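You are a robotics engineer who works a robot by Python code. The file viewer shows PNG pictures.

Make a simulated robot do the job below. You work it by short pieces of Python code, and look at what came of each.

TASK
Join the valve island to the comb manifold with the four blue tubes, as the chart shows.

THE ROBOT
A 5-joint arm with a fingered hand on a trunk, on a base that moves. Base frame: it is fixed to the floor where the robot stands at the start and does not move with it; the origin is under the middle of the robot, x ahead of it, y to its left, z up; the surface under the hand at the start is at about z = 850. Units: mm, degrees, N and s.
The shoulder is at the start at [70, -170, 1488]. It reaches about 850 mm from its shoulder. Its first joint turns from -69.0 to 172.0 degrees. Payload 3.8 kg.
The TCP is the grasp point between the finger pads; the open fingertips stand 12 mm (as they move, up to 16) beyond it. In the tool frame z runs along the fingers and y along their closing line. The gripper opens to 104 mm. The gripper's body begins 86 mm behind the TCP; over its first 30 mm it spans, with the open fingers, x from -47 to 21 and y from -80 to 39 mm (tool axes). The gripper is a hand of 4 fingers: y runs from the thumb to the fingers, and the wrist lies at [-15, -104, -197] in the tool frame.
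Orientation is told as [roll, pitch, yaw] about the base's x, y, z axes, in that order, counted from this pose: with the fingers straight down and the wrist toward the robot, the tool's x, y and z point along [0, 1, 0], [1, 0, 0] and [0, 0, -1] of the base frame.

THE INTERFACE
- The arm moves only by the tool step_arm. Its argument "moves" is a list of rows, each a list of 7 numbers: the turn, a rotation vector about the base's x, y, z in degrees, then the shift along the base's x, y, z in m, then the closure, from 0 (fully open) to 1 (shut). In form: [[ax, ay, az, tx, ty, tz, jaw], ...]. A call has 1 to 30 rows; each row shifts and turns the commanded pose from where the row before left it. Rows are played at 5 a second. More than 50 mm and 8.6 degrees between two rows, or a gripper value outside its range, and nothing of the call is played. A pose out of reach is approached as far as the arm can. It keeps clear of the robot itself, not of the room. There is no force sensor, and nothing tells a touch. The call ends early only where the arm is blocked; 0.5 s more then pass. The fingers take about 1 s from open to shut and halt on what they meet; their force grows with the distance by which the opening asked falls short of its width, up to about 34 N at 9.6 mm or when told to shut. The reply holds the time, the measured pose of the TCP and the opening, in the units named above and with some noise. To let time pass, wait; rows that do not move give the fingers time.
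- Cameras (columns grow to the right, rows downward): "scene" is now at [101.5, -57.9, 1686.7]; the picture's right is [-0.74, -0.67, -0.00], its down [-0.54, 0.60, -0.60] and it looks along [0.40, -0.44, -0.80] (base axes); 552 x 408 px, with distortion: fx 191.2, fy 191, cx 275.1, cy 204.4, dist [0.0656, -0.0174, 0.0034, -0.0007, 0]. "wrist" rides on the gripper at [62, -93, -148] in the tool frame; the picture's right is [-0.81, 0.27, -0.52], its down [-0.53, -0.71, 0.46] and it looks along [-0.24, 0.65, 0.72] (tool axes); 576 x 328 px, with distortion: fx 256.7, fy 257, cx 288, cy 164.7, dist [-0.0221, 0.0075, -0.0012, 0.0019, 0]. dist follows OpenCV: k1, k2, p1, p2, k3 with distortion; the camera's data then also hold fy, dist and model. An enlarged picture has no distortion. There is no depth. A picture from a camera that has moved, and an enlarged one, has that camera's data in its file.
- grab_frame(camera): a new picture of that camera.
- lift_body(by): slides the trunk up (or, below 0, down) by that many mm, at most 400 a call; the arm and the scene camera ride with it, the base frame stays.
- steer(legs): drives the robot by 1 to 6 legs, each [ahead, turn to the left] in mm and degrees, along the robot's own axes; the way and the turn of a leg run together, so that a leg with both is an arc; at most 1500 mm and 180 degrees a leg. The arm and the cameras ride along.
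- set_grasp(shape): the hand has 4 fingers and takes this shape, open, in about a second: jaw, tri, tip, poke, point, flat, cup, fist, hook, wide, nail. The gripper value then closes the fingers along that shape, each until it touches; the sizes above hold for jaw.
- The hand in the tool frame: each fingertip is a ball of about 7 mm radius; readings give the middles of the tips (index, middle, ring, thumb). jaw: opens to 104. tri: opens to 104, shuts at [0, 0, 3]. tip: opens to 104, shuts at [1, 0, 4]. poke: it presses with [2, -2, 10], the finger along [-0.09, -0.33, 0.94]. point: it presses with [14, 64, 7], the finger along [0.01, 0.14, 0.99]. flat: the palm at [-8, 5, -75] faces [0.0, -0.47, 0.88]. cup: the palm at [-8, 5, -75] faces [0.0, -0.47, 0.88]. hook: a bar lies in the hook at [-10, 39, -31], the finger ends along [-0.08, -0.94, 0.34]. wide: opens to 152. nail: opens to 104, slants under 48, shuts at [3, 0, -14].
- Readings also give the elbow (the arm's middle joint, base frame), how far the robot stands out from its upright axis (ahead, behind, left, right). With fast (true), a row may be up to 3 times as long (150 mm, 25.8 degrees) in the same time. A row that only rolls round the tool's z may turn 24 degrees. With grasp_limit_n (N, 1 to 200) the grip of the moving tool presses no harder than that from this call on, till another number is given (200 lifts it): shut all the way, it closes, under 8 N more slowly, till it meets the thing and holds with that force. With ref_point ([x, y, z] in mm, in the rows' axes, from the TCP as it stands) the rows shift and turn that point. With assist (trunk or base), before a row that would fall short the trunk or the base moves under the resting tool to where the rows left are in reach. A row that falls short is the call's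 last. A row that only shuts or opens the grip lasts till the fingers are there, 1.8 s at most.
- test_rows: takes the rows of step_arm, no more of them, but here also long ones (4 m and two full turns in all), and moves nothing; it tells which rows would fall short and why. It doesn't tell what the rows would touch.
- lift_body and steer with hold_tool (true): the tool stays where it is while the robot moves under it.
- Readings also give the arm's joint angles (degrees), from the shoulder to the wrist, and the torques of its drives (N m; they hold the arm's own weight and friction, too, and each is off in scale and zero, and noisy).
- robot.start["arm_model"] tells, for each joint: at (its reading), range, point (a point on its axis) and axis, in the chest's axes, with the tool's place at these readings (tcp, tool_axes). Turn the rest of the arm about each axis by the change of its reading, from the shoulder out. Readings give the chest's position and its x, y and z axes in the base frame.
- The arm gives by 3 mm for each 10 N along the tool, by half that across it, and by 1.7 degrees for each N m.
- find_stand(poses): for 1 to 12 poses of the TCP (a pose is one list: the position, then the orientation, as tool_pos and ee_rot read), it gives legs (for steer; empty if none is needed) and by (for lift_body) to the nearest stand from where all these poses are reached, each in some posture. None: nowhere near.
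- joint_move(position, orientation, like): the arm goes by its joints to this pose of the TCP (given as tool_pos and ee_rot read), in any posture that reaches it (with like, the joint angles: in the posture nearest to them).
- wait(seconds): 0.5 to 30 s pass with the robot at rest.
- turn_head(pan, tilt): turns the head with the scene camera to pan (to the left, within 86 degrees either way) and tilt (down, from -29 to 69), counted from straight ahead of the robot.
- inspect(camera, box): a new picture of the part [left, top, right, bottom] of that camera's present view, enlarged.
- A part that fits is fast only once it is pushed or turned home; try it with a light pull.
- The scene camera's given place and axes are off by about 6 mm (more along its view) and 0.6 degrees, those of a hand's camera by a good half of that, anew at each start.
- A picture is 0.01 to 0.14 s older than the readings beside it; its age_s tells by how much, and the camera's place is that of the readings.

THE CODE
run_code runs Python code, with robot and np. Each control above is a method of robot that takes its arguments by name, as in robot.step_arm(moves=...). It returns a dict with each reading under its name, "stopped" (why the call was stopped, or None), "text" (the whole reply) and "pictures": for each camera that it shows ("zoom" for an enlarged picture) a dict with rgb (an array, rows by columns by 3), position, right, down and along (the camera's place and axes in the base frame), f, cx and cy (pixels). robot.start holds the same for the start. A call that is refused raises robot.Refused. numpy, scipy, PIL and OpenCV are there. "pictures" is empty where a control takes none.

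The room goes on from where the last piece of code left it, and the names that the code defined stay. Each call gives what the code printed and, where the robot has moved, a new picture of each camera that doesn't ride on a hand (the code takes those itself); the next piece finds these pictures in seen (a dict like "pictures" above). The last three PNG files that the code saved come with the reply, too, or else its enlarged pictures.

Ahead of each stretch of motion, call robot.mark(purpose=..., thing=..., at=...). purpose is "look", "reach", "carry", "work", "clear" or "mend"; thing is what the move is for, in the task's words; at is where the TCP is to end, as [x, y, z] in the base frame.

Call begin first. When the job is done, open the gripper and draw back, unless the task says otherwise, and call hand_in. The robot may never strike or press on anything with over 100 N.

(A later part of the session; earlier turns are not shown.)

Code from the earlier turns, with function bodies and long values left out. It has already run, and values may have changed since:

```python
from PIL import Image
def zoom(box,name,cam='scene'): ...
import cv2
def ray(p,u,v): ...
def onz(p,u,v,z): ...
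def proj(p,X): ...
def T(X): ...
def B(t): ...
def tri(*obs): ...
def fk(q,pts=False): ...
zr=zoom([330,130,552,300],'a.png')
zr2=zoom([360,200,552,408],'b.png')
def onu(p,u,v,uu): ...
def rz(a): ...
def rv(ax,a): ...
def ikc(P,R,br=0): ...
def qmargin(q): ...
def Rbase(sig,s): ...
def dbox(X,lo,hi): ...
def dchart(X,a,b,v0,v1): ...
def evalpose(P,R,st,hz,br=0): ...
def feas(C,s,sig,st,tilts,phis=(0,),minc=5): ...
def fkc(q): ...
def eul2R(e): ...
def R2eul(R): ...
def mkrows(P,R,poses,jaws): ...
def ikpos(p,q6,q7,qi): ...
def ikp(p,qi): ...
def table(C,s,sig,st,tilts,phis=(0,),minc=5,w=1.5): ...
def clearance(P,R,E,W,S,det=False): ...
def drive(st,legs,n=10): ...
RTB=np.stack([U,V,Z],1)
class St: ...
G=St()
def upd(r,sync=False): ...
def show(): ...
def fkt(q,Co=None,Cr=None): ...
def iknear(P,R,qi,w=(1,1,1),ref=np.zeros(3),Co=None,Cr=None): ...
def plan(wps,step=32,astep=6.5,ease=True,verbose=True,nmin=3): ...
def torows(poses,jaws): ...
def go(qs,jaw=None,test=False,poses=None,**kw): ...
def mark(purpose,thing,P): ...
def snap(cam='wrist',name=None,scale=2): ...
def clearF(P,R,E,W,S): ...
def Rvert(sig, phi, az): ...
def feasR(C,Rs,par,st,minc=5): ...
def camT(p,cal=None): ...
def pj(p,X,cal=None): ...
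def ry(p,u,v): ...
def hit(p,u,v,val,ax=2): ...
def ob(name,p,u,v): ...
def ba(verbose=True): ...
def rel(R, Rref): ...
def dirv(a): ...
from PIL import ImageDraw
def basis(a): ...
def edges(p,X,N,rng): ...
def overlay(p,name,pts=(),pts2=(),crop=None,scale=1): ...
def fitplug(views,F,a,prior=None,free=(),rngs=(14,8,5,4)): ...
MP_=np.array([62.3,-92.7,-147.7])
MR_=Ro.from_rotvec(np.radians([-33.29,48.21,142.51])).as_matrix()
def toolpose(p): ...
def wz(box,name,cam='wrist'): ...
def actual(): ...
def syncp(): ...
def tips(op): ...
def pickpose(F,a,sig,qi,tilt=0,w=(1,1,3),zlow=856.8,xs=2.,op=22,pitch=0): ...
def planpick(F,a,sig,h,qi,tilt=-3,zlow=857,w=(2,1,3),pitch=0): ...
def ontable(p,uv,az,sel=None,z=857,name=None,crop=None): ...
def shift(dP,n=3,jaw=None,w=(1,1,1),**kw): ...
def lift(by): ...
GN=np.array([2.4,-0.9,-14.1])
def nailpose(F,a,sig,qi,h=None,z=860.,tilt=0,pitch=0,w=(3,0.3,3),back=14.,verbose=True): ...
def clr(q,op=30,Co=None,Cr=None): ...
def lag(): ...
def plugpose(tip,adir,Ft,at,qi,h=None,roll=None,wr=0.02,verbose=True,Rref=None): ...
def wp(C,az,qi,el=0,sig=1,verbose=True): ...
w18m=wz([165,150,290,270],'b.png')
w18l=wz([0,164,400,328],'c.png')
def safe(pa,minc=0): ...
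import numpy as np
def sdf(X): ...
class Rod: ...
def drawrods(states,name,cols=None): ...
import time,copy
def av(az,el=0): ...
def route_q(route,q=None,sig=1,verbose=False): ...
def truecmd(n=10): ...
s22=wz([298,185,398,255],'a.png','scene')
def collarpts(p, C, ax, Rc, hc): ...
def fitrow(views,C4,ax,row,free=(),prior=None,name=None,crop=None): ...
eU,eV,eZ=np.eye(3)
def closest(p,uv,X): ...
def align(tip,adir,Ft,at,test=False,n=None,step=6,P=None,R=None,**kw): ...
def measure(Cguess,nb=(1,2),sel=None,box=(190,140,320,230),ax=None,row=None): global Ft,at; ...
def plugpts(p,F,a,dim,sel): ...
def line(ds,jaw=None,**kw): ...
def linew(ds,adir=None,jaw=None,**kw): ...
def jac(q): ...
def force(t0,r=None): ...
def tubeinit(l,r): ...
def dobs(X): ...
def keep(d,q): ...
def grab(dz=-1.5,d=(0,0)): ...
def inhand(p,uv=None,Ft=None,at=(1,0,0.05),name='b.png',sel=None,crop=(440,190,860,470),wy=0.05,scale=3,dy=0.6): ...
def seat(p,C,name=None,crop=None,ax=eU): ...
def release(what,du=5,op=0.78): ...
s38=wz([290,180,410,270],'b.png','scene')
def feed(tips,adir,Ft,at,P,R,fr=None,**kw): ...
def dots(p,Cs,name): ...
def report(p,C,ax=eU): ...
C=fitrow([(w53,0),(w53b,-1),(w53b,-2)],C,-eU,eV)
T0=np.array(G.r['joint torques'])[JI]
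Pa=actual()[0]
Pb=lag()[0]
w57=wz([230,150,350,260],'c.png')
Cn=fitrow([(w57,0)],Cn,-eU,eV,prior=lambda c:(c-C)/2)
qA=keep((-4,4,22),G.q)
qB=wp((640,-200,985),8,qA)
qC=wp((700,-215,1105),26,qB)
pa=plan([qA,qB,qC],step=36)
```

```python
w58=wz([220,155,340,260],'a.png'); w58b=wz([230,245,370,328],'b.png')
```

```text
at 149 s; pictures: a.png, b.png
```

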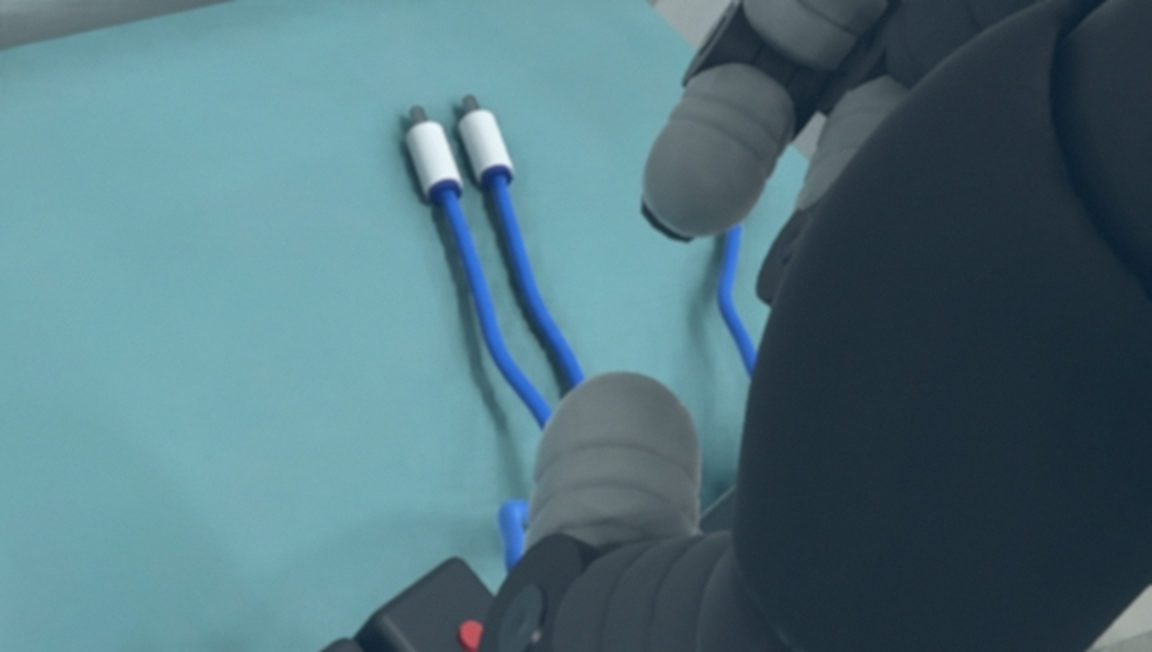

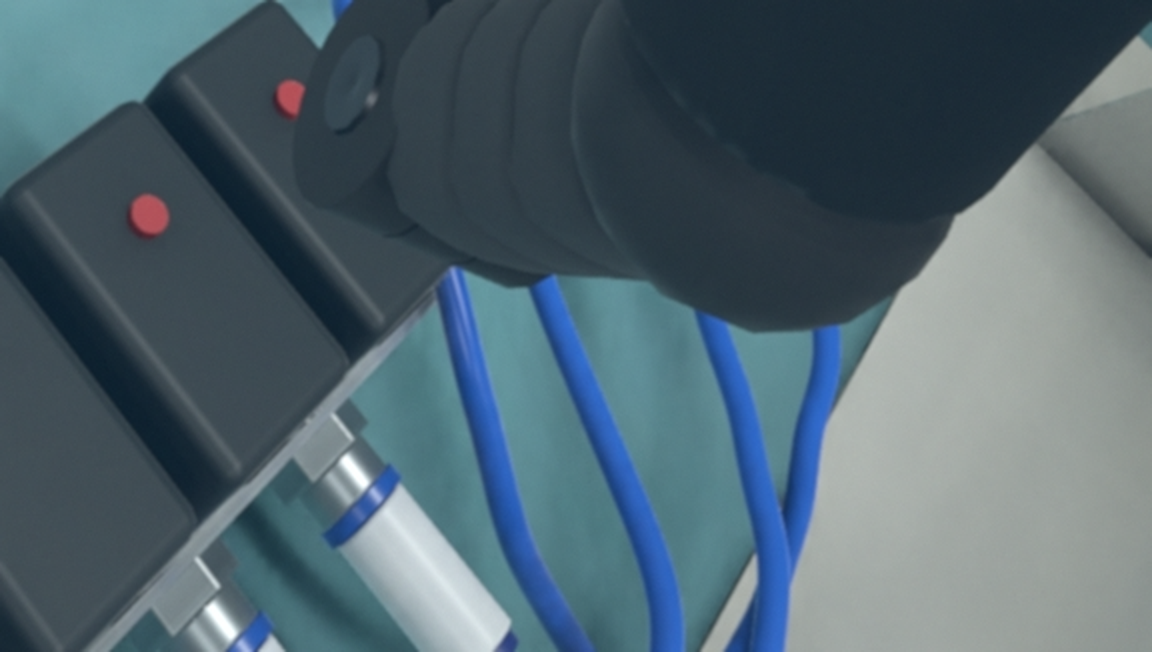

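```python
for nm,uvs in dict(L=[(417,110),(423,130),(443,188),(495,350),(548,425)],R=[(470,100),(477,118),(495,175),(530,300),(580,382)],t3=[(732,230),(724,300),(755,375)],t4=[(510,510),(515,565)]).items():
    print(nm,[hit(w58,*uv,857).round(0).tolist() for uv in uvs])
print(G.pics[-1].keys(),len(G.pics))
def showpic(p,name,crop=None,scale=2):
    im=Image.fromarray(np.asarray(p['rgb']).astype('uint8'))
    if crop: im=im.crop(crop)
    im.resize((im.width*scale,im.height*scale),Image.LANCZOS).save(name)
showpic(s38,'a.png') if 'rgb' in s38 else print(s38.keys())
showpic(s22,'b.png')
```

```text
L [[884.0, -539.0, 857.0], [874.0, -533.0, 857.0], [848.0, -519.0, 857.0], [784.0, -480.0, 857.0], [753.0, -475.0, 857.0]]
R [[880.0, -569.0, 857.0], [872.0, -564.0, 857.0], [845.0, -547.0, 857.0], [794.0, -512.0, 857.0], [760.0, -502.0, 857.0]]
t3 [[779.0, -643.0, 857.0], [756.0, -602.0, 857.0], [726.0, -581.0, 857.0]]
t4 [[738.0, -437.0, 857.0], [724.0, -423.0, 857.0]]
dict_keys(['position', 'right', 'down', 'along', 'f', 'cx', 'cy', 'fy', 'dist', 'model', 'age_s', 'rgb', 'state']) 18
at 149 s; pictures: a.png, b.png
```

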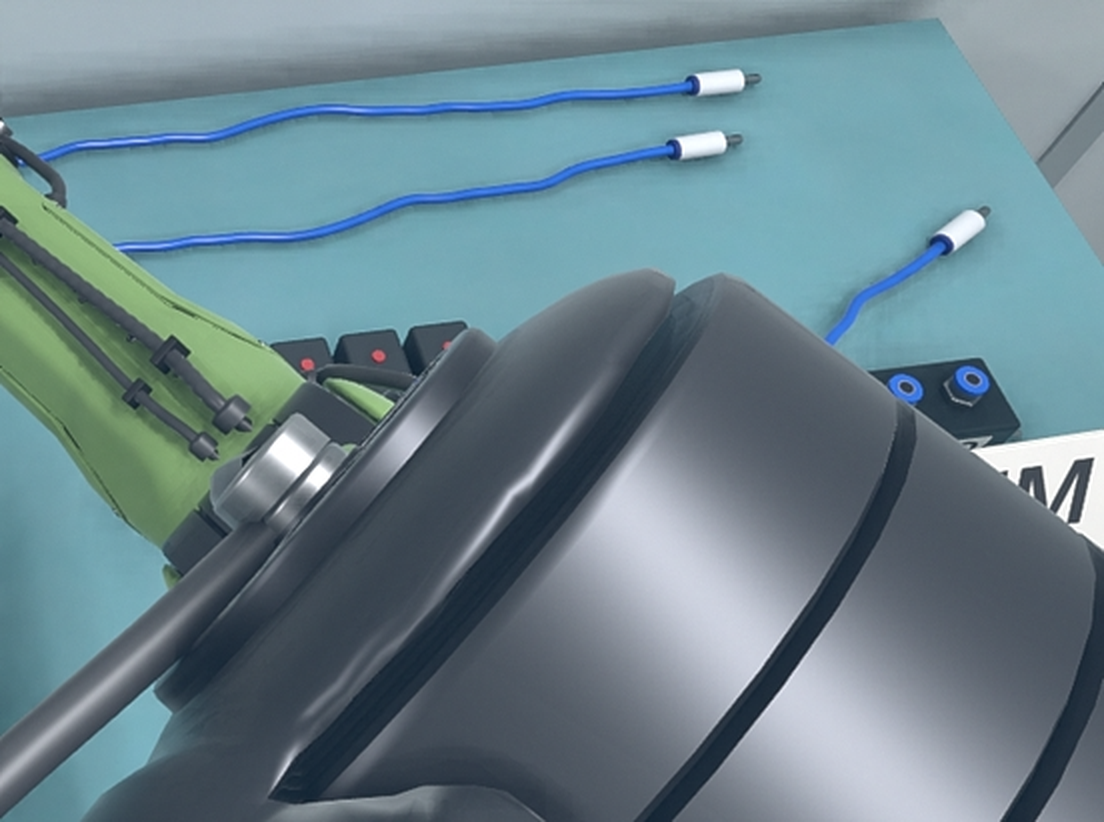

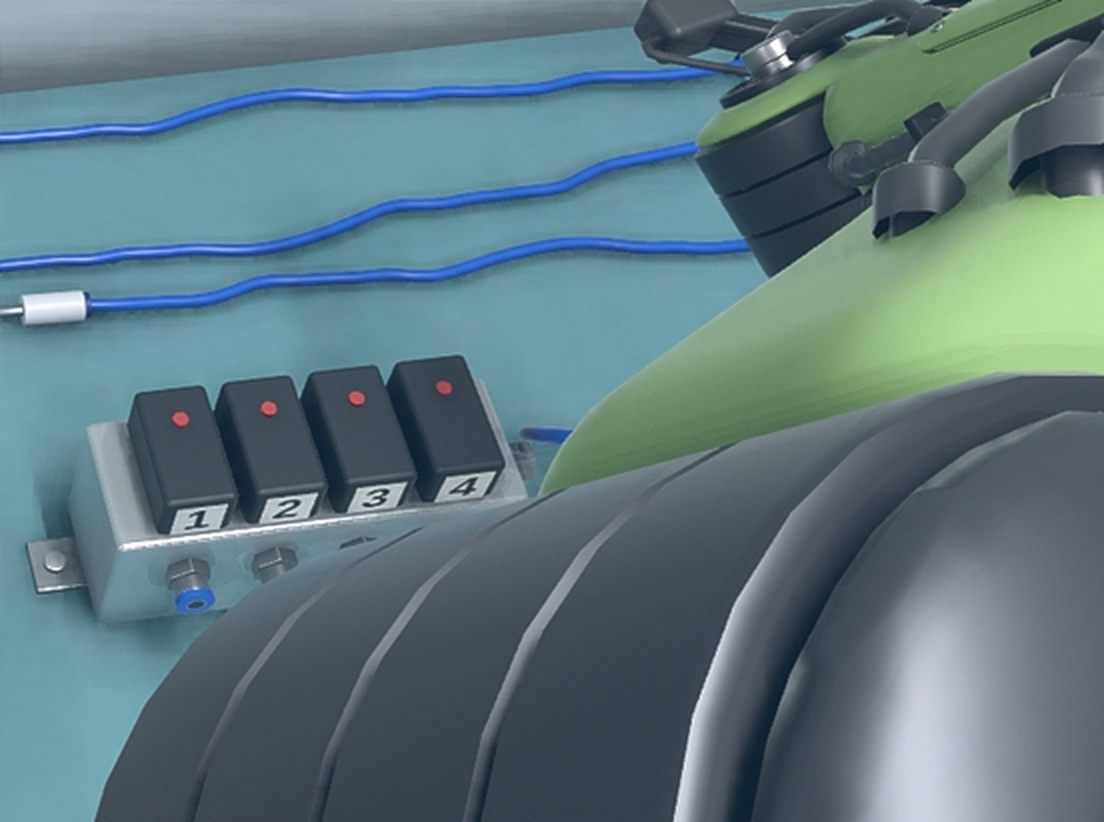

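```python
def Rpick(sig,az,phi,tilt=-4): return Rbase(sig,dirv(az))@rv([1,0,0],tilt)@rv([0,1,0],sig*phi)
HS=np.arange(1488,1100,-24.)
def roots(C,Rs,par,st,H=HS,minc=3,mm=2):
    """solutions along the one free parameter, for each trunk height: rows h,par,clear,q"""
    Rs=Rs[:,None]; P=np.array(C,float)-Rs@GN; out=[]
    for br in (0,1):
        with np.errstate(invalid='ignore'):
            q,res,E,W,S=evalpose(P,Rs,st,H[None,:],br)
            sc=(res[1:]*res[:-1]<=0)&(np.abs(res[1:]-res[:-1])<40)
        i,j=np.nonzero(sc)
        if not len(i): continue
        i=i+(np.abs(res[i+1,j])<np.abs(res[i,j])); k=(qmargin(q[i,j])>mm)&(q[i,j,2]>18); i,j=i[k],j[k]
        if not len(i): continue
        d=clearF(P[i,0],Rs[i,0],E[i,j],W[i,j],np.broadcast_to(S,E.shape)[i,j]); d[:,18:23,4]=99; d[:,19:23,6:8]=99; c=d.min((-1,-2)); k=c>minc
        out.append(np.column_stack([H[j[k]],par[i[k]],c[k],q[i[k],j[k]]]))
    return np.vstack(out) if out else np.zeros((0,8))
PH=np.arange(-20,61,2.5); AZ=np.arange(-180,181,4.)
ENDS=dict(L=((861,-526,857),-29),R=((858,-556,857),-32),t3=((790,-665,857),-50))
RP={(s,k):np.array([Rpick(s,e[1],p) for p in PH]) for s in (1,-1) for k,e in ENDS.items()}
RVt={(s,p):np.array([Rvert(s,p,z_) for z_ in AZ]) for s in (1,-1) for p in (0,10,20,30,40)}
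def standok(u,v):
    dfoot=np.hypot(max(385-u,0),v+705); dben=np.hypot(max(330-u,0),max(-758-v,0)); return dfoot>=328 and dben>=160 and u<=626
ST=[(u,v) for u in (50,110,170,230,290,350,410,470,530,590) for v in (-150,-250,-350,-450,-550,-700,-850,-950,-1040,-1100,-1160,-1220) if standok(u,v)]
t0=time.time(); RES={}
for u,v in ST:
    for hd in range(-15,200,15):
        st=(u,v,hd); s=1
        pk={k:roots(e[0],RP[s,k],PH,st) for k,e in ENDS.items()}
        if not len(pk['L']) and not len(pk['t3']): continue
        ins={p:roots((676,-541,925),RVt[s,p],AZ,st) for p in (20,30,40)}
        RES[st]=(pk,ins)
print(len(ST),time.time()-t0,len(RES))
for st,(pk,ins) in RES.items():
    if any(len(x) for x in ins.values()):
        print(st,{k:(x[:,1].min(),x[:,1].max()) for k,x in pk.items() if len(x)},{p:(len(x),x[:,1].min(),x[:,1].max()) for p,x in ins.items() if len(x)})
```

```text
57 4.304755926132202 1
(170, -450, 60) {'L': (np.float64(25.0), np.float64(25.0))} {20: (4, np.float64(60.0), np.float64(80.0)), 30: (4, np.float64(48.0), np.float64(68.0)), 40: (4, np.float64(40.0), np.float64(64.0))}
at 149 s; pictures: none, as the robot has not moved
```

```python
t0=time.time(); RES={}
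for u,v in ST:
    for hd in range(-15,200,15):
        st=(u,v,hd); s=-1
        pk={k:roots(e[0],RP[s,k],PH,st) for k,e in ENDS.items()}
        if not len(pk['L']) or not len(pk['t3']): continue
        ins={p:roots((676,-541,925),RVt[s,p],AZ,st) for p in (0,10,20,30,40)}
        RES[st]=(pk,ins)
print(len(ST),time.time()-t0,len(RES))
for st,(pk,ins) in RES.items():
    if any(len(x) for x in ins.values()):
        print(st,' '.join('%s[%g,%g]'%(k,x[:,1].min(),x[:,1].max()) for k,x in pk.items() if len(x)),'|',' '.join('%d:n%d az[%g,%g] h[%g,%g]'%(p,len(x),x[:,1].min(),x[:,1].max(),x[:,0].min(),x[:,0].max()) for p,x in ins.items() if len(x)))
```

```text
0] | 0:n11 az[140,164] h[1200,1440] 10:n11 az[136,156] h[1248,1488] 20:n11 az[140,152] h[1248,1488] 30:n13 az[116,144] h[1128,1488] 40:n20 az[112,140] h[1104,1488]
(470, -1100, 120) L[-17.5,32.5] R[-17.5,35] t3[-2.5,25] | 0:n11 az[-180,176] h[1176,1416] 10:n15 az[-176,176] h[1128,1464] 20:n14 az[-180,176] h[1176,1488] 30:n12 az[-176,176] h[1128,1488] 40:n17 az[-172,180] h[1104,1488]
(470, -1100, 135) L[0,35] R[2.5,30] t3[2.5,45] | 0:n1 az[-160,-160] h[1272,1272] 10:n6 az[-168,-144] h[1224,1344] 20:n11 az[-180,176] h[1200,1440] 30:n12 az[-180,176] h[1224,1488] 40:n11 az[-176,180] h[1248,1488]
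(470, -1100, 150) L[7.5,27.5] R[10,35] t3[5,10] | 30:n1 az[-136,-136] h[1272,1272] 40:n9 az[-160,88] h[1248,1416]
(470, -1100, 165) L[5,12.5] R[12.5,12.5] t3[7.5,7.5] | 40:n2 az[80,84] h[1440,1464]
(470, -1160, 90) L[0,7.5] R[-2.5,7.5] t3[-17.5,-10] | 20:n16 az[124,124] h[1104,1464] 30:n17 az[124,128] h[1104,1488] 40:n17 az[124,128] h[1104,1488]
(470, -1160, 105) L[-15,25] R[-15,25] t3[-2.5,7.5] | 0:n13 az[140,156] h[1128,1416] 10:n13 az[136,148] h[1176,1464] 20:n17 az[124,140] h[1104,1488] 30:n20 az[116,136] h[1104,1488] 40:n21 az[116,136] h[1104,1488]
(470, -1160, 120) L[10,35] R[-15,35] t3[-15,27.5] | 0:n13 az[-180,180] h[1104,1392] 10:n15 az[-176,180] h[1104,1440] 20:n14 az[-180,176] h[1176,1488] 30:n15 az[-176,180] h[1128,1488] 40:n15 az[-176,176] h[1104,1488]
(470, -1160, 135) L[-15,32.5] R[-10,35] t3[-5,47.5] | 0:n2 az[-164,-160] h[1200,1224] 10:n8 az[-172,-144] h[1128,1296] 20:n11 az[-180,176] h[1152,1392] 30:n11 az[-176,180] h[1224,1464] 40:n13 az[-176,180] h[1128,1488]
(470, -1160, 150) L[-2.5,0] R[0,2.5] t3[0,55] | 40:n3 az[76,96] h[1368,1416]
(470, -1160, 165) L[-20,2.5] R[-15,5] t3[0,2.5] | 40:n3 az[84,92] h[1416,1464]
(470, -1160, 180) L[-10,-2.5] R[-10,-7.5] t3[2.5,2.5] | 40:n2 az[88,92] h[1464,1488]
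(470, -1220, 90) L[0,2.5] R[-2.5,2.5] t3[-17.5,-12.5] | 20:n14 az[124,124] h[1104,1416] 30:n16 az[124,128] h[1104,1464] 40:n15 az[124,128] h[1104,1440]
(470, -1220, 105) L[5,17.5] R[2.5,17.5] t3[-10,7.5] | 0:n10 az[140,140] h[1104,1320] 10:n14 az[128,136] h[1104,1416] 20:n16 az[120,132] h[1104,1464] 30:n19 az[116,132] h[1104,1488] 40:n20 az[116,136] h[1104,1488]
(470, -1220, 120) L[-17.5,35] R[-20,35] t3[-20,27.5] | 0:n12 az[-180,180] h[1104,1368] 10:n14 az[-176,180] h[1104,1416] 20:n14 az[-180,176] h[1128,1440] 30:n20 az[-180,176] h[1104,1488] 40:n21 az[-164,160] h[1104,1488]
(470, -1220, 135) L[-15,32.5] R[-17.5,32.5] t3[-12.5,50] | 0:n1 az[-164,-164] h[1152,1152] 10:n4 az[-168,-156] h[1104,1200] 20:n9 az[-180,176] h[1152,1344] 30:n12 az[-180,176] h[1200,1440] 40:n12 az[-176,180] h[1224,1488]
(470, -1220, 150) L[-10,-10] R[-10,-7.5] t3[-7.5,-2.5] | 30:n1 az[96,96] h[1320,1320] 40:n1 az[100,100] h[1368,1368]
(470, -1220, 165) L[-17.5,-2.5] R[-17.5,-12.5] t3[-5,-2.5] | 40:n6 az[-176,180] h[1248,1464]
(470, -1220, 180) L[-7.5,-5] R[-12.5,-5] t3[-5,-5] | 40:n3 az[92,96] h[1440,1488]
(530, -1040, 135) L[7.5,35] R[17.5,25] t3[12.5,12.5] | 0:n4 az[-176,-160] h[1344,1416] 10:n7 az[-176,-148] h[1296,1440] 20:n10 az[-180,176] h[1272,1488] 30:n10 az[-180,-124] h[1272,1488] 40:n8 az[-176,-128] h[1320,1488]
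(530, -1040, 150) L[15,20] R[17.5,22.5] t3[12.5,52.5] | 10:n1 az[-148,-148] h[1344,1344] 20:n3 az[-152,-140] h[1344,1392] 30:n7 az[-164,-124] h[1320,1464] 40:n7 az[-160,-120] h[1344,1488]
(530, -1040, 165) L[17.5,20] R[17.5,20] t3[12.5,15] | 30:n1 az[-120,-120] h[1320,1320] 40:n6 az[-132,84] h[1344,1440]
(530, -1100, 135) L[-2.5,35] R[0,32.5] t3[5,27.5] | 0:n4 az[-172,-160] h[1296,1368] 10:n9 az[-180,176] h[1248,1440] 20:n11 az[-176,180] h[1224,1464] 30:n12 az[-176,176] h[1224,1488] 40:n11 az[-180,176] h[1176,1488]
(530, -1100, 150) L[5,30] R[7.5,35] t3[2.5,52.5] | 20:n3 az[-144,-136] h[1272,1320] 30:n7 az[-156,-120] h[1248,1392] 40:n12 az[-168,84] h[1248,1488]
(530, -1100, 165) L[10,12.5] R[10,12.5] t3[5,7.5] | 40:n4 az[76,92] h[1392,1464]
(530, -1100, 180) L[-15,12.5] R[-15,12.5] t3[5,5] | 40:n2 az[84,88] h[1464,1488]
(530, -1160, 105) L[-2.5,17.5] R[-7.5,17.5] t3[-7.5,-5] | 0:n13 az[140,148] h[1152,1440] 10:n16 az[136,140] h[1104,1464] 20:n17 az[128,140] h[1104,1488] 30:n17 az[124,136] h[1104,1488] 40:n18 az[124,140] h[1104,1488]
(530, -1160, 120) L[0,35] R[-5,35] t3[10,10] | 0:n8 az[156,176] h[1248,1416] 10:n8 az[152,168] h[1296,1464] 20:n7 az[148,160] h[1344,1488] 30:n10 az[112,160] h[1104,1488] 40:n12 az[-144,152] h[1104,1488]
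(530, -1160, 135) L[-17.5,32.5] R[-10,35] t3[-10,37.5] | 0:n5 az[-180,-160] h[1248,1344] 10:n11 az[-180,172] h[1152,1416] 20:n13 az[-176,180] h[1152,1440] 30:n13 az[-180,176] h[1176,1488] 40:n11 az[-176,180] h[1104,1488]
(530, -1160, 150) L[-2.5,-2.5] R[0,30] t3[-5,55] | 30:n6 az[-156,96] h[1200,1344] 40:n12 az[-168,100] h[1200,1440]
(530, -1160, 165) L[-5,2.5] R[2.5,5] t3[0,0] | 40:n4 az[76,92] h[1416,1488]
(530, -1160, 180) L[-20,5] R[-20,5] t3[0,0] | 40:n2 az[88,92] h[1464,1488]
(530, -1220, 105) L[0,12.5] R[-5,12.5] t3[-15,-5] | 0:n9 az[140,140] h[1152,1344] 10:n15 az[132,136] h[1104,1440] 20:n16 az[128,136] h[1104,1464] 30:n17 az[124,136] h[1104,1488] 40:n17 az[124,136] h[1104,1488]
(530, -1220, 120) L[-20,32.5] R[-17.5,32.5] t3[-12.5,15] | 0:n9 az[152,172] h[1200,1392] 10:n8 az[148,164] h[1248,1416] 20:n10 az[120,156] h[1104,1464] 30:n13 az[116,148] h[1104,1488] 40:n20 az[-164,144] h[1104,1488]
(530, -1220, 135) L[22.5,35] R[-20,35] t3[-17.5,37.5] | 0:n8 az[-176,180] h[1152,1320] 10:n11 az[-180,176] h[1128,1368] 20:n13 az[-180,176] h[1128,1416] 30:n11 az[-176,176] h[1224,1464] 40:n13 az[-176,180] h[1224,1488]
(530, -1220, 150) L[-15,-7.5] R[-12.5,-7.5] t3[-10,55] | 40:n3 az[-172,108] h[1296,1392]
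(530, -1220, 165) L[-5,-5] R[-17.5,-2.5] t3[-7.5,-5] | 30:n2 az[-168,96] h[1272,1368] 40:n4 az[84,104] h[1392,1464]
(530, -1220, 180) L[-20,-10] R[-20,0] t3[-5,-5] | 40:n3 az[92,100] h[1440,1488]
(590, -1040, 150) L[10,30] R[12.5,17.5] t3[15,47.5] | 10:n3 az[-160,-148] h[1368,1416] 20:n5 az[-160,-136] h[1344,1440] 30:n8 az[-164,-120] h[1320,1488] 40:n7 az[-156,-116] h[1344,1488]
(590, -1040, 165) L[15,17.5] R[15,17.5] t3[10,15] | 30:n3 az[-132,-120] h[1344,1392] 40:n5 az[-140,-116] h[1368,1464]
(590, -1040, 180) L[15,15] R[15,15] t3[10,10] | 40:n5 az[-108,88] h[1344,1488]
(590, -1100, 150) L[2.5,25] R[5,27.5] t3[5,52.5] | 10:n2 az[-152,-144] h[1320,1344] 20:n6 az[-160,-136] h[1296,1416] 30:n9 az[-164,-120] h[1272,1464] 40:n10 az[-164,-108] h[1272,1488]
(590, -1100, 165) L[7.5,10] R[7.5,10] t3[2.5,5] | 30:n1 az[-120,-120] h[1296,1296] 40:n9 az[-136,96] h[1296,1440]
(590, -1100, 180) L[10,10] R[10,10] t3[2.5,2.5] | 40:n3 az[88,92] h[1440,1488]
(590, -1160, 135) L[-12.5,35] R[-5,32.5] t3[17.5,17.5] | 0:n7 az[-176,180] h[1248,1392] 10:n7 az[-180,176] h[1272,1440] 20:n5 az[-176,180] h[1368,1464] 30:n5 az[-140,176] h[1200,1488] 40:n6 az[-116,172] h[1104,1488]
(590, -1160, 150) L[-5,32.5] R[-2.5,27.5] t3[-7.5,55] | 10:n1 az[-152,-152] h[1296,1296] 20:n6 az[-160,-140] h[1248,1368] 30:n12 az[-176,-120] h[1200,1464] 40:n11 az[-176,-120] h[1248,1488]
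(590, -1160, 165) L[0,2.5] R[2.5,2.5] t3[-5,0] | 30:n1 az[96,96] h[1344,1344] 40:n4 az[76,100] h[1392,1464]
(590, -1160, 180) L[2.5,2.5] R[2.5,2.5] t3[-2.5,-2.5] | 40:n3 az[92,100] h[1440,1488]
(590, -1220, 105) L[-7.5,5] R[-12.5,5] t3[-20,-20] | 0:n12 az[140,140] h[1128,1392] 10:n15 az[136,140] h[1104,1440] 20:n16 az[132,136] h[1104,1464] 30:n17 az[132,140] h[1104,1488] 40:n17 az[132,140] h[1104,1488]
(590, -1220, 135) L[7.5,35] R[-2.5,35] t3[20,27.5] | 0:n9 az[-180,176] h[1176,1368] 10:n10 az[-176,180] h[1104,1392] 20:n8 az[-180,176] h[1296,1464] 30:n8 az[-152,172] h[1176,1488] 40:n9 az[-136,164] h[1104,1488]
(590, -1220, 150) L[-17.5,-12.5] R[-10,35] t3[-12.5,52.5] | 20:n5 az[-164,-148] h[1224,1320] 30:n9 az[-172,-136] h[1176,1392] 40:n13 az[-180,176] h[1224,1488]
(590, -1220, 165) L[-7.5,-5] R[-5,-5] t3[-10,-7.5] | 30:n1 az[100,100] h[1344,1344] 40:n3 az[88,104] h[1392,1440]
(590, -1220, 180) L[-17.5,-10] R[-15,-2.5] t3[-7.5,-7.5] | 30:n2 az[96,100] h[1392,1416] 40:n3 az[96,104] h[1440,1488]
at 149 s; pictures: none, as the robot has not moved
```

```python
p0=robot.start['pictures']['scene']
def pjd(p,X):
    A=np.stack([p['right'],p['down'],p['along']],1); d=(np.asarray(X,float)@RTB.T-np.array(p['position']))@A
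    K=np.array([[p['f'],0,p['cx']],[0,p.get('fy',p['f']),p['cy']],[0,0,1]]); uv=cv2.projectPoints(d.reshape(-1,1,3),np.zeros(3),np.zeros(3),K,np.array(p.get('dist',[0]*5),float))[0][:,0]
    return uv,d[:,2]
im=Image.fromarray(np.asarray(p0['rgb']).astype('uint8')).resize((1104,816),Image.LANCZOS); d=ImageDraw.Draw(im)
for c in [(20,-300),(20,-700),(150,-1050),(470,-1100)]:
    X=np.array([[c[0]+320*np.cos(t),c[1]+320*np.sin(t),0] for t in np.linspace(0,6.283,60)]); uv,zz=pjd(p0,X)
    for (x,y),z_ in zip(uv*2,zz):
        if z_>100: d.ellipse([x-1.5,y-1.5,x+1.5,y+1.5],fill='red')
im.save('a.png')
print([k for k in ('zr','zr2','zl','zs','s2','s6') if k in globals()])
showpic(zr,'b.png',scale=1); showpic(zr2,'c.png',scale=1)
```

```text
['zr', 'zr2', 'zl', 'zs', 's2', 's6']
at 149 s; pictures: a.png, b.png, c.png
```

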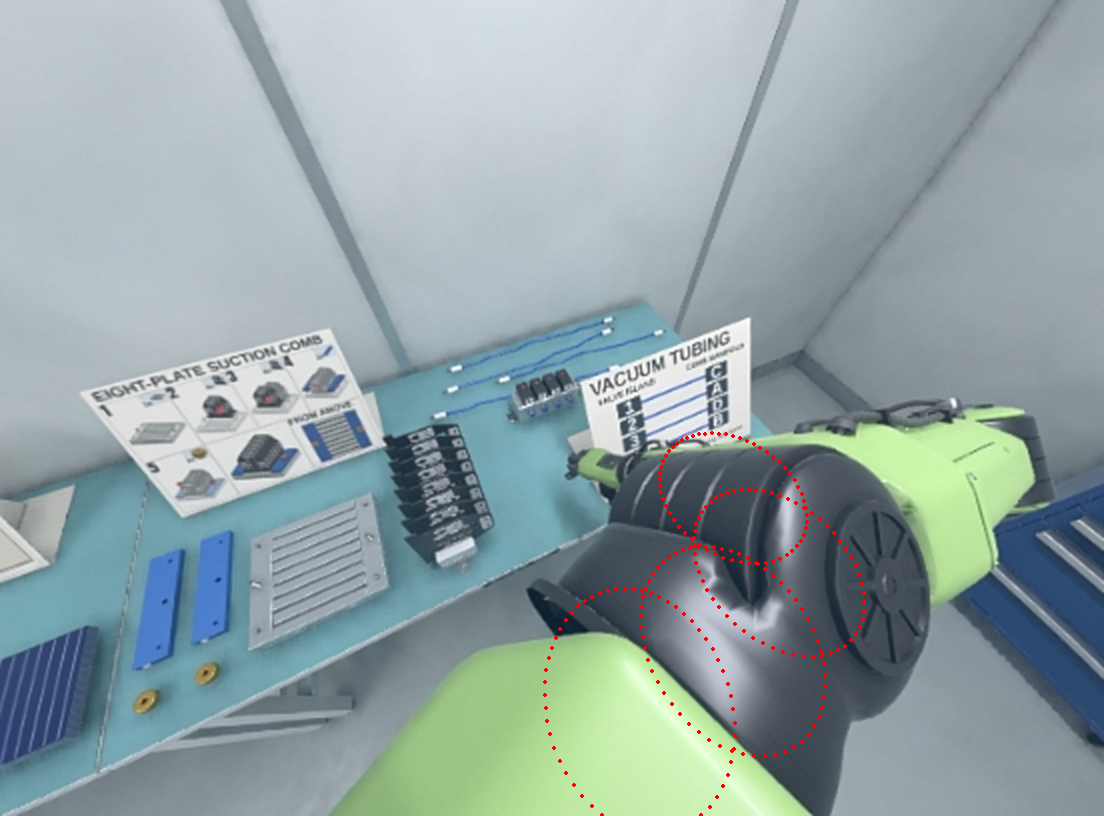

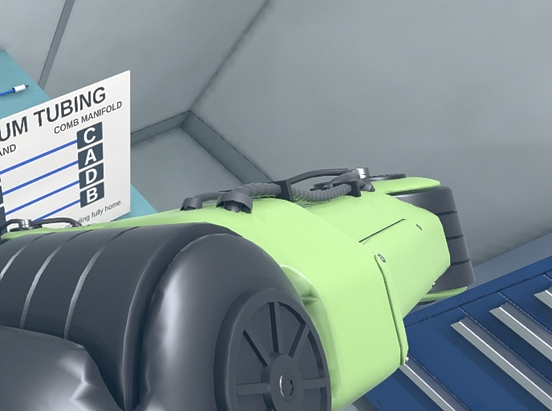

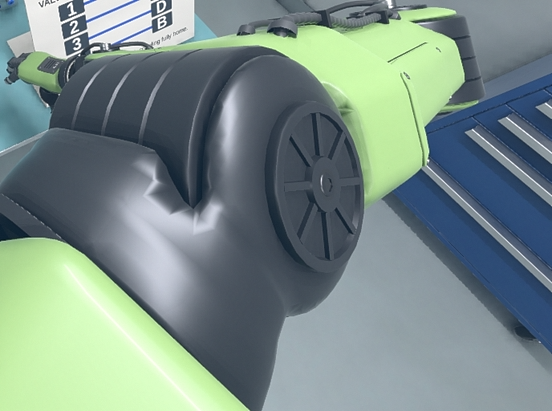

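```python
def circles(p,cs,scale=1):
    im=Image.fromarray(np.asarray(p['rgb']).astype('uint8')); im=im.resize((im.width*scale,im.height*scale),Image.LANCZOS); d=ImageDraw.Draw(im)
    for c in cs:
        X=np.array([[c[0]+320*np.cos(t),c[1]+320*np.sin(t),0] for t in np.linspace(0,6.283,40)]); uv,zz=pjd(p,X)
        A=np.stack([p['right'],p['down'],p['along']],1); dd=(X@RTB.T-np.array(p['position']))@A
        for (x,y),z_,e in zip(uv*scale,zz,dd):
            if z_>100 and np.hypot(e[0],e[1])/z_<1.9: d.ellipse([x-1,y-1,x+1,y+1],fill='red')
    return im
CS=[(20,-300),(20,-700),(150,-1050),(470,-1100)]
ps=[robot.start['pictures']['wrist']]+[p for p in G.pics[:7]]
W_=Image.new('RGB',(576*2,410*4))
for i,p in enumerate(ps): W_.paste(circles(p,CS),((i%2)*576,(i//2)*410))
W_.save('a.png')
```

```text
at 149 s; pictures: a.png
```

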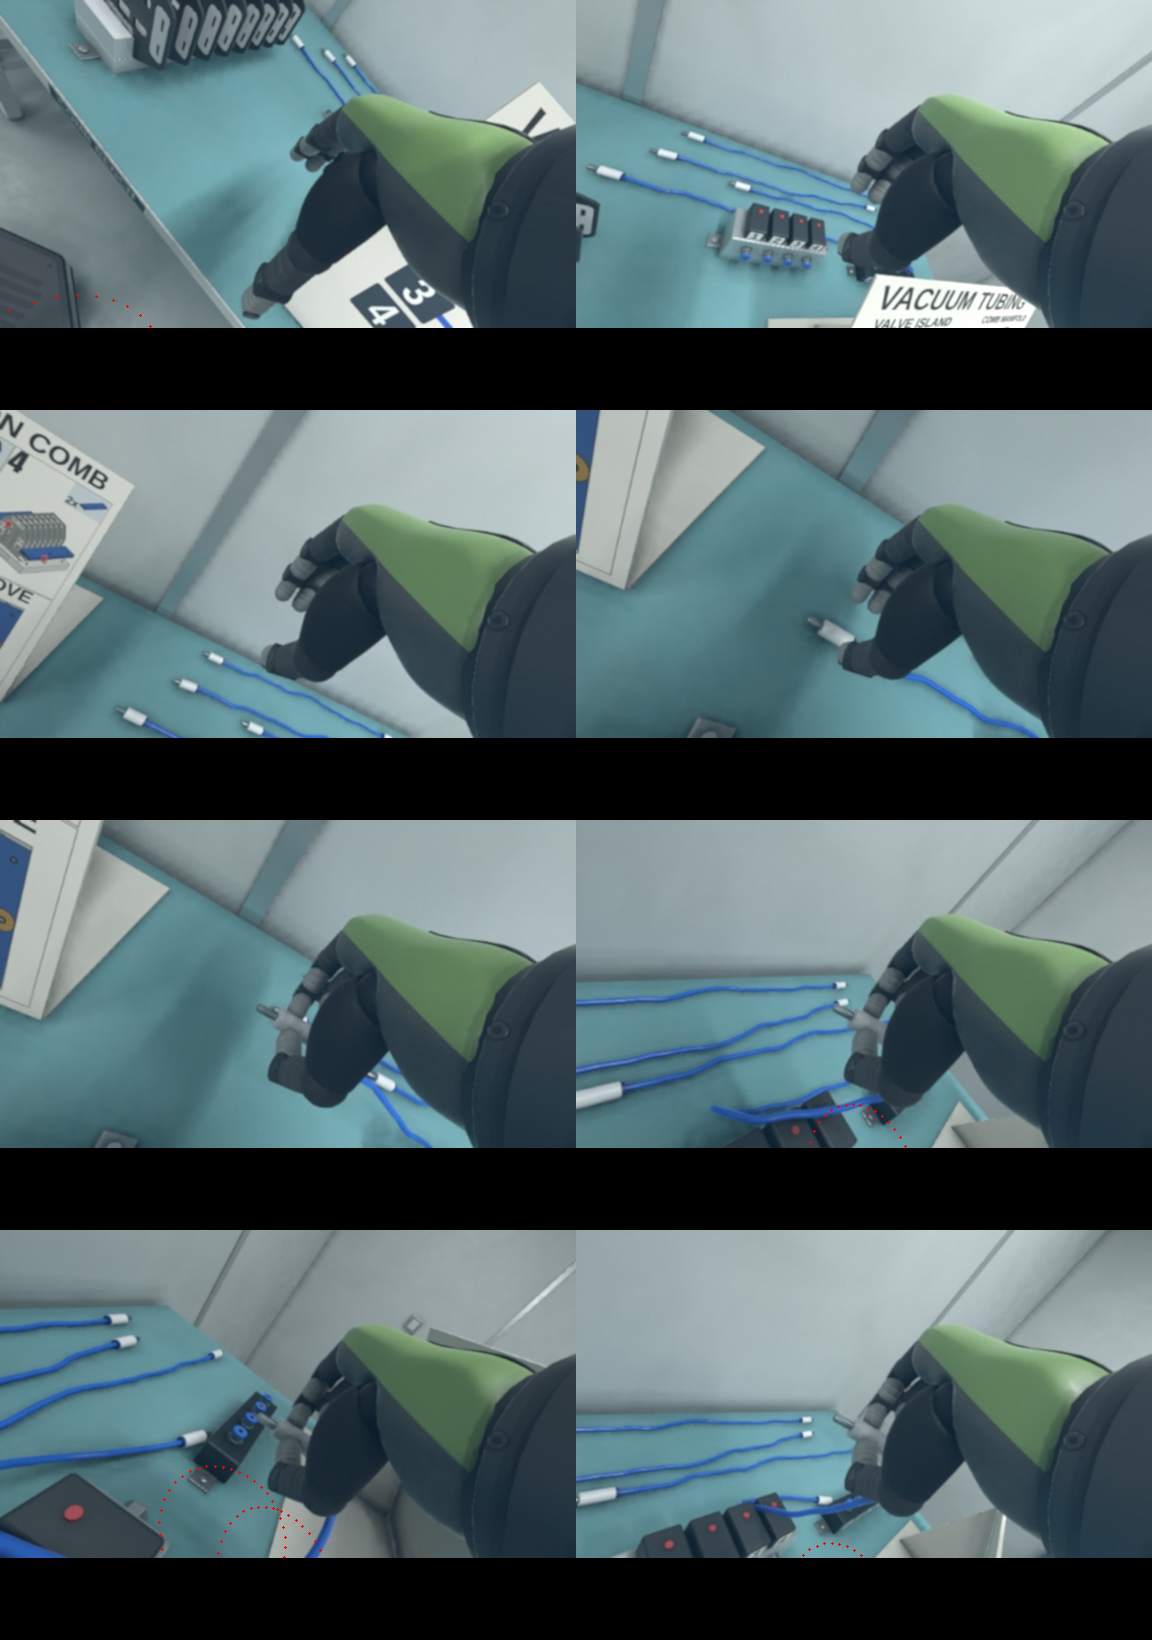

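```python
for n in ['w18m','w18l','w19v','w20','w20p','w20r','w21','w22']:
    p=globals()[n]; print(n,p['rgb'].shape,p.get('cam'),'dist' in p,(RTB.T@np.array(p['position'])).round(0))
showpic(w18m,'a.png'); showpic(w18l,'b.png'); showpic(G.pics[7],'c.png')
```

```text
w18m (326, 576, 3) wrist False [ 671. -254. 1070.]
w18l (326, 576, 3) wrist False [ 671. -254. 1070.]
w19v (326, 576, 3) wrist False [ 599. -107. 1210.]
w20 (328, 576, 3) None True [ 637. -156. 1036.]
w20p (326, 576, 3) wrist False [ 637. -156. 1036.]
w20r (326, 576, 3) wrist False [ 637. -156. 1036.]
w21 (328, 576, 3) None True [ 682. -273. 1153.]
w22 (328, 576, 3) None True [ 715. -355. 1151.]
at 149 s; pictures: a.png, b.png, c.png
```

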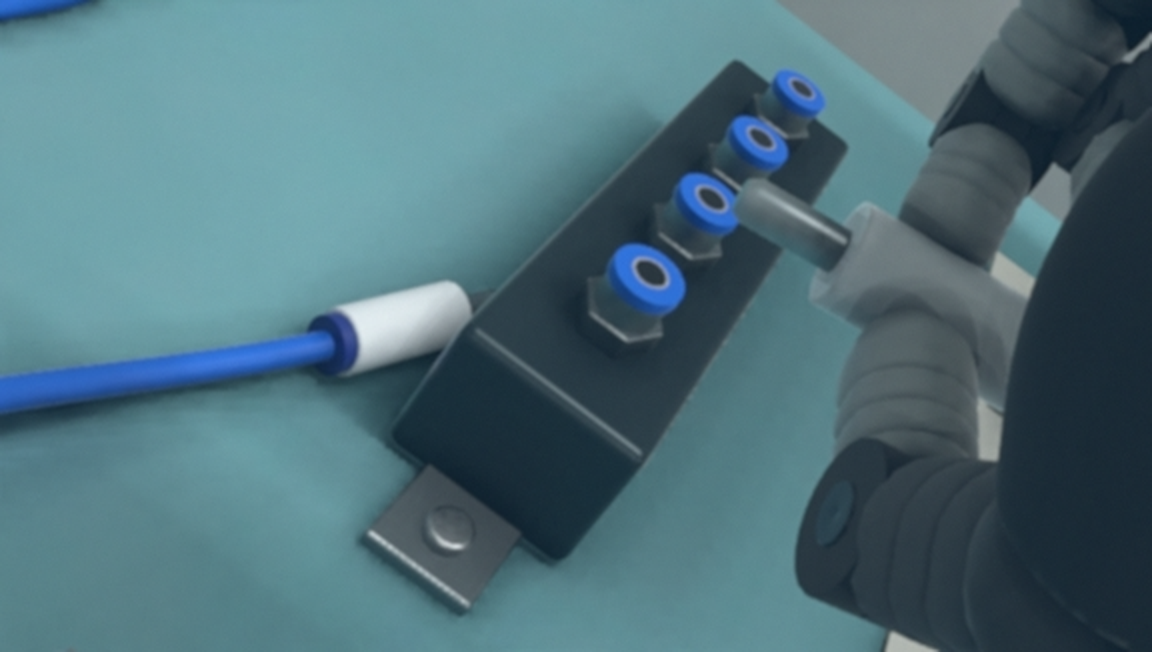

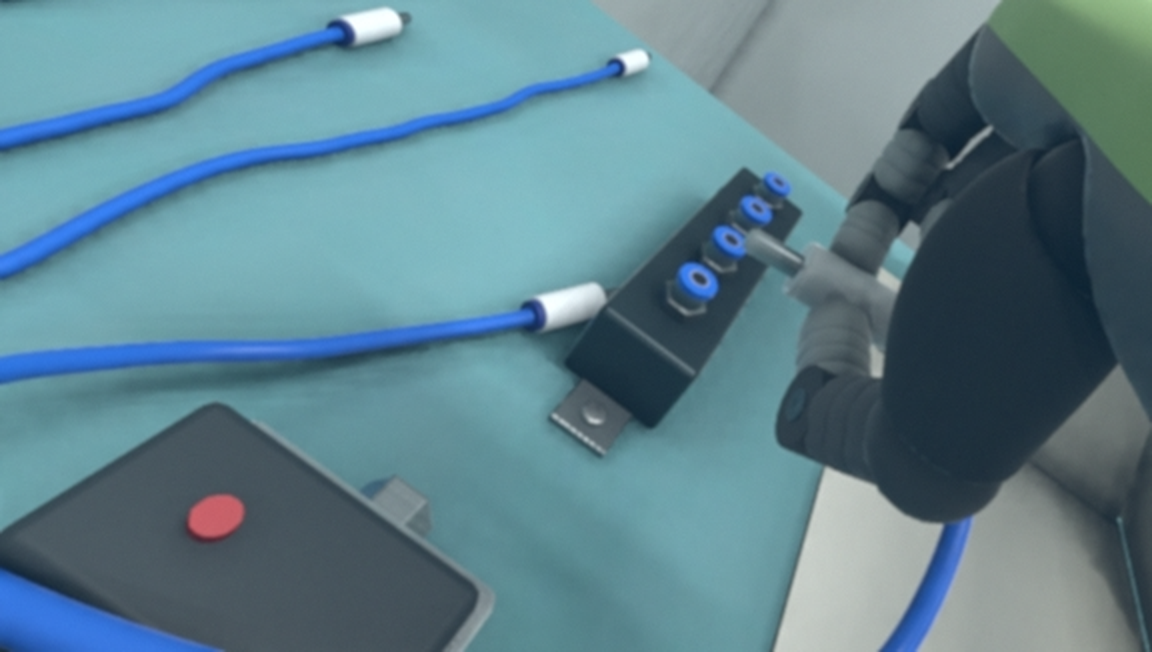

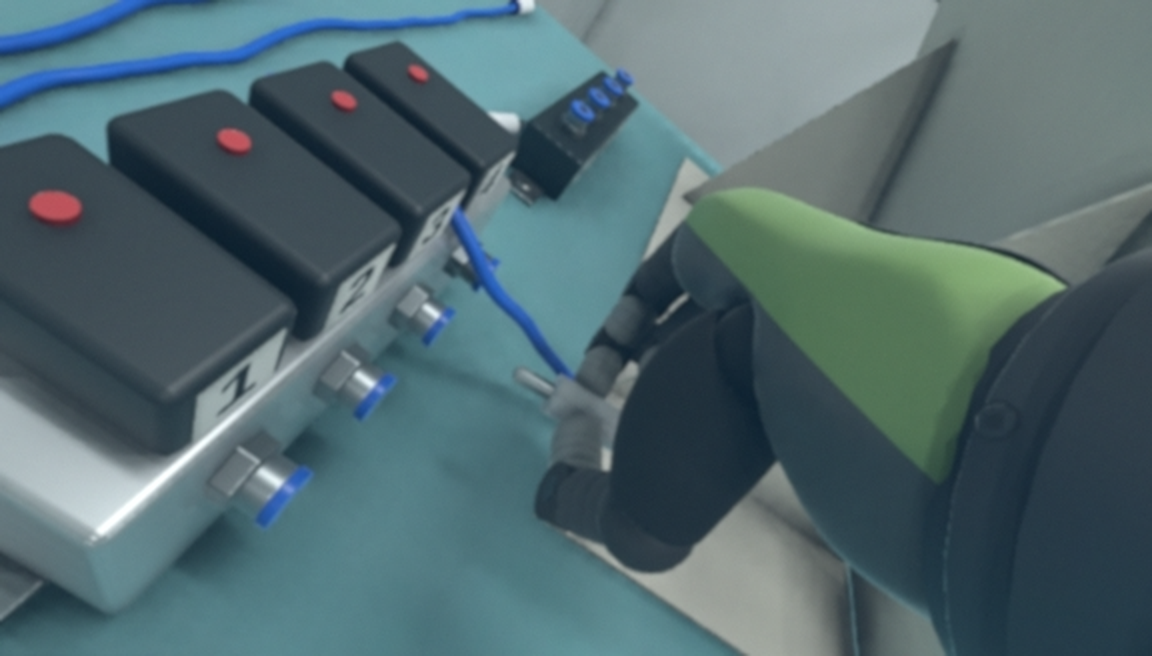

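```python
HV=np.array([[2,-13,-15],[2,-21,-22],[1,-31,-34],[0,-42,-52],[3,11,-13],[3,19,-22],[3,27,-36],[-8,-3,-57],[-25,-5,-64],[-25,-55,-125],[0,-55,-125],[-25,-20,-90],[0,-20,-90],[-25,12,-65],[0,15,-62],[65,-101,-157],[35,-90,-150],[-15,-71,-153],[-15,-104,-197]],float)
HVR=np.array([7.5,9,11,19,7.5,8,9,9,9,26,26,24,24,22,24,20,12,34,40.])
def campos(st,h,tgt):
    n=np.array([st[0],st[1],h+199])+49*dirv(st[2]); d=np.array(tgt)-n; return n+78*dirv(np.degrees(np.arctan2(d[1],d[0])))
def los(X,q,st,h,det=False):
    Co=np.array([st[0],st[1],h]); P,R,E,W,S=fkt(q,Co,rz(st[2])); o=campos(st,h,X); d=o-X; L=np.linalg.norm(d); d=d/L
    pts=np.vstack([P+HV@R.T,[E+(W-E)*t for t in np.linspace(0,1,8)],[S+(E-S)*t for t in np.linspace(0,1,8)]]); rad=np.r_[HVR,np.full(8,45),np.linspace(80,55,8)]
    t=np.clip((pts-X)@d,0,L); m=np.linalg.norm(pts-X-t[:,None]*d,axis=1)-rad; ang=np.degrees(m/np.maximum(t,10))
    ts=np.linspace(60,L,40); ch=np.degrees((dchart(X+ts[:,None]*d,(381,850),(536,1116),-703,-266)-8)/ts).min()
    if det: return ang.round(0),ch
    return min(ang.min(),ch)
PORT=dict(A=np.array([676,-487,903.]),B=np.array([676,-523,903.]),C=np.array([676,-559,903.]),D=np.array([676,-595,903.]))
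PHI=np.arange(-5,36,5); RVt={p:np.array([Rvert(-1,p,z_) for z_ in np.arange(100,240,3.)]) for p in PHI}; AZ2=np.arange(100,240,3.)
HS2=np.arange(1488,1150,-24.)
t0=time.time(); R2_={}
for u in range(290,600,50):
  for v in (-1045,-1085,-1125,-1165,-1205):
    for hd in range(100,151,5):
        st=(u,v,hd)
        pk={k:roots(e[0],RP[-1,k],PH,st,HS2,mm=4) for k,e in ENDS.items()}
        if not all(len(x) for x in pk.values()): continue
        ins={}
        for p in PHI:
            x=roots(PORT['B']+[0,0,25],RVt[p],AZ2,st,HS2,mm=4); x=x[(x[:,1]>150)&(x[:,1]<205)]
            ins[p]=np.array([np.r_[r_,los(PORT['B']+[0,0,4],r_[3:],st,r_[0])] for r_ in x]).reshape(-1,9)
        R2_[st]=(pk,ins)
print(time.time()-t0,len(R2_))
rows=[]
for st,(pk,ins) in R2_.items():
    sc=[];info=[]
    for k in pk:
        best=(-99,)
        for r_ in pk[k]:
            if r_[1]<-7 or r_[1]>37: continue
            p=PHI[np.abs(PHI-r_[1]).argmin()]
            for i_ in ins[p]:
                s_=min(i_[8],14)-abs(i_[0]-r_[0])/40-max(0,abs(i_[1]-180)-15)/3-max(0,15-i_[2])/3
                if s_>best[0]: best=(round(s_,1),r_[0],r_[1],i_[0],i_[1],round(i_[8]),round(i_[2]))
        sc.append(best[0]); info.append(tuple(float(b) for b in best))
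    rows.append((min(sc),st,info))
rows.sort(key=lambda r:-r[0])
for r_ in rows[:25]: print(r_[1],r_[2])
```

```text
12.426429033279419 284
(440, -1125, 110) [(5.1, 1224.0, 32.5, 1224.0, 169.0, 7.0, 9.0), (5.1, 1224.0, 32.5, 1224.0, 169.0, 7.0, 9.0), (4.5, 1320.0, 12.5, 1200.0, 172.0, 7.0, 21.0)]
(390, -1165, 110) [(5.0, 1272.0, 27.5, 1176.0, 166.0, 7.0, 32.0), (4.4, 1296.0, 27.5, 1176.0, 166.0, 7.0, 32.0), (5.0, 1272.0, 27.5, 1176.0, 166.0, 7.0, 32.0)]
(440, -1205, 115) [(7.4, 1176.0, 32.5, 1176.0, 166.0, 7.0, 34.0), (6.8, 1200.0, 32.5, 1176.0, 166.0, 7.0, 34.0), (4.3, 1296.0, 22.5, 1152.0, 169.0, 8.0, 29.0)]
(440, -1165, 115) [(6.2, 1224.0, 35.0, 1224.0, 172.0, 6.0, 30.0), (5.6, 1248.0, 35.0, 1224.0, 172.0, 6.0, 30.0), (4.2, 1296.0, 27.5, 1200.0, 175.0, 7.0, 32.0)]
(390, -1045, 105) [(5.5, 1248.0, 35.0, 1248.0, 181.0, 5.0, 35.0), (4.9, 1272.0, 35.0, 1248.0, 181.0, 5.0, 35.0), (4.0, 1320.0, 20.0, 1272.0, 169.0, 5.0, 29.0)]
(390, -1125, 110) [(4.8, 1248.0, 35.0, 1224.0, 175.0, 5.0, 36.0), (4.8, 1248.0, 35.0, 1224.0, 175.0, 5.0, 36.0), (3.8, 1320.0, 25.0, 1248.0, 166.0, 6.0, 32.0)]
(390, -1165, 115) [(5.0, 1248.0, 35.0, 1248.0, 169.0, 5.0, 37.0), (4.4, 1272.0, 35.0, 1248.0, 169.0, 5.0, 37.0), (3.8, 1296.0, 35.0, 1248.0, 169.0, 5.0, 37.0)]
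(440, -1205, 120) [(4.4, 1272.0, 32.5, 1248.0, 166.0, 5.0, 34.0), (3.8, 1296.0, 32.5, 1248.0, 166.0, 5.0, 34.0), (3.8, 1296.0, 32.5, 1248.0, 166.0, 5.0, 34.0)]
(390, -1205, 115) [(4.9, 1224.0, 32.5, 1200.0, 163.0, 6.0, 33.0), (4.3, 1248.0, 32.5, 1200.0, 163.0, 6.0, 33.0), (3.7, 1272.0, 32.5, 1200.0, 163.0, 6.0, 33.0)]
(440, -1085, 110) [(3.7, 1248.0, 32.5, 1248.0, 178.0, 6.0, 8.0), (3.6, 1344.0, 22.5, 1248.0, 175.0, 6.0, 17.0), (4.8, 1296.0, 20.0, 1248.0, 175.0, 6.0, 17.0)]
(440, -1125, 115) [(4.8, 1272.0, 35.0, 1272.0, 175.0, 5.0, 28.0), (4.8, 1272.0, 35.0, 1272.0, 175.0, 5.0, 28.0), (3.5, 1320.0, 25.0, 1248.0, 178.0, 5.0, 32.0)]
(390, -1085, 110) [(4.4, 1272.0, 35.0, 1248.0, 181.0, 5.0, 35.0), (4.2, 1296.0, 35.0, 1296.0, 169.0, 4.0, 37.0), (3.4, 1320.0, 27.5, 1272.0, 172.0, 5.0, 32.0)]
(440, -1165, 110) [(3.4, 1344.0, 17.5, 1176.0, 163.0, 8.0, 23.0), (3.4, 1344.0, 17.5, 1176.0, 163.0, 8.0, 23.0), (4.6, 1296.0, 15.0, 1176.0, 163.0, 8.0, 23.0)]
(490, -1165, 120) [(3.8, 1272.0, 32.5, 1152.0, 196.0, 7.0, 14.0), (3.4, 1320.0, 27.5, 1272.0, 172.0, 5.0, 14.0), (3.8, 1320.0, 22.5, 1272.0, 172.0, 5.0, 21.0)]
(440, -1085, 115) [(3.8, 1296.0, 35.0, 1296.0, 181.0, 4.0, 26.0), (3.8, 1296.0, 35.0, 1296.0, 181.0, 4.0, 26.0), (3.2, 1320.0, 27.5, 1296.0, 178.0, 4.0, 32.0)]
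(490, -1205, 120) [(3.8, 1320.0, 22.5, 1224.0, 169.0, 6.0, 18.0), (3.2, 1344.0, 22.5, 1224.0, 169.0, 6.0, 18.0), (3.8, 1320.0, 20.0, 1224.0, 169.0, 6.0, 18.0)]
(390, -1085, 105) [(3.1, 1224.0, 35.0, 1224.0, 172.0, 3.0, 37.0), (3.1, 1224.0, 35.0, 1224.0, 172.0, 3.0, 37.0), (3.0, 1296.0, 22.5, 1248.0, 163.0, 5.0, 28.0)]
(440, -1165, 120) [(3.4, 1296.0, 35.0, 1248.0, 181.0, 5.0, 35.0), (3.4, 1296.0, 35.0, 1248.0, 181.0, 5.0, 35.0), (3.0, 1320.0, 32.5, 1272.0, 175.0, 4.0, 34.0)]
(390, -1125, 105) [(2.9, 1152.0, 35.0, 1200.0, 160.0, 6.0, 35.0), (3.5, 1176.0, 35.0, 1200.0, 160.0, 6.0, 35.0), (3.7, 1272.0, 22.5, 1152.0, 169.0, 7.0, 29.0)]
(390, -1045, 110) [(3.4, 1296.0, 35.0, 1296.0, 181.0, 3.0, 35.0), (2.8, 1320.0, 32.5, 1296.0, 178.0, 3.0, 34.0), (2.8, 1320.0, 30.0, 1296.0, 178.0, 3.0, 34.0)]
(490, -1205, 125) [(3.9, 1272.0, 35.0, 1224.0, 184.0, 5.0, 34.0), (3.3, 1296.0, 35.0, 1224.0, 184.0, 5.0, 34.0), (2.8, 1344.0, 27.5, 1296.0, 169.0, 4.0, 32.0)]
(340, -1045, 105) [(2.7, 1344.0, 27.5, 1296.0, 166.0, 4.0, 32.0), (2.7, 1344.0, 27.5, 1296.0, 166.0, 4.0, 32.0), (2.7, 1344.0, 25.0, 1296.0, 166.0, 4.0, 32.0)]
(390, -1125, 115) [(3.2, 1296.0, 35.0, 1248.0, 181.0, 4.0, 35.0), (2.6, 1320.0, 35.0, 1248.0, 181.0, 4.0, 35.0), (2.6, 1320.0, 35.0, 1248.0, 181.0, 4.0, 35.0)]
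(490, -1165, 125) [(3.1, 1320.0, 32.5, 1320.0, 175.0, 3.0, 34.0), (3.1, 1320.0, 35.0, 1320.0, 175.0, 3.0, 31.0), (2.5, 1344.0, 30.0, 1320.0, 175.0, 3.0, 34.0)]
(540, -1165, 125) [(2.9, 1368.0, 22.5, 1344.0, 169.0, 3.0, 22.0), (2.9, 1368.0, 22.5, 1344.0, 169.0, 3.0, 22.0), (2.5, 1344.0, 17.5, 1344.0, 169.0, 3.0, 25.0)]
at 149 s; pictures: none, as the robot has not moved
```

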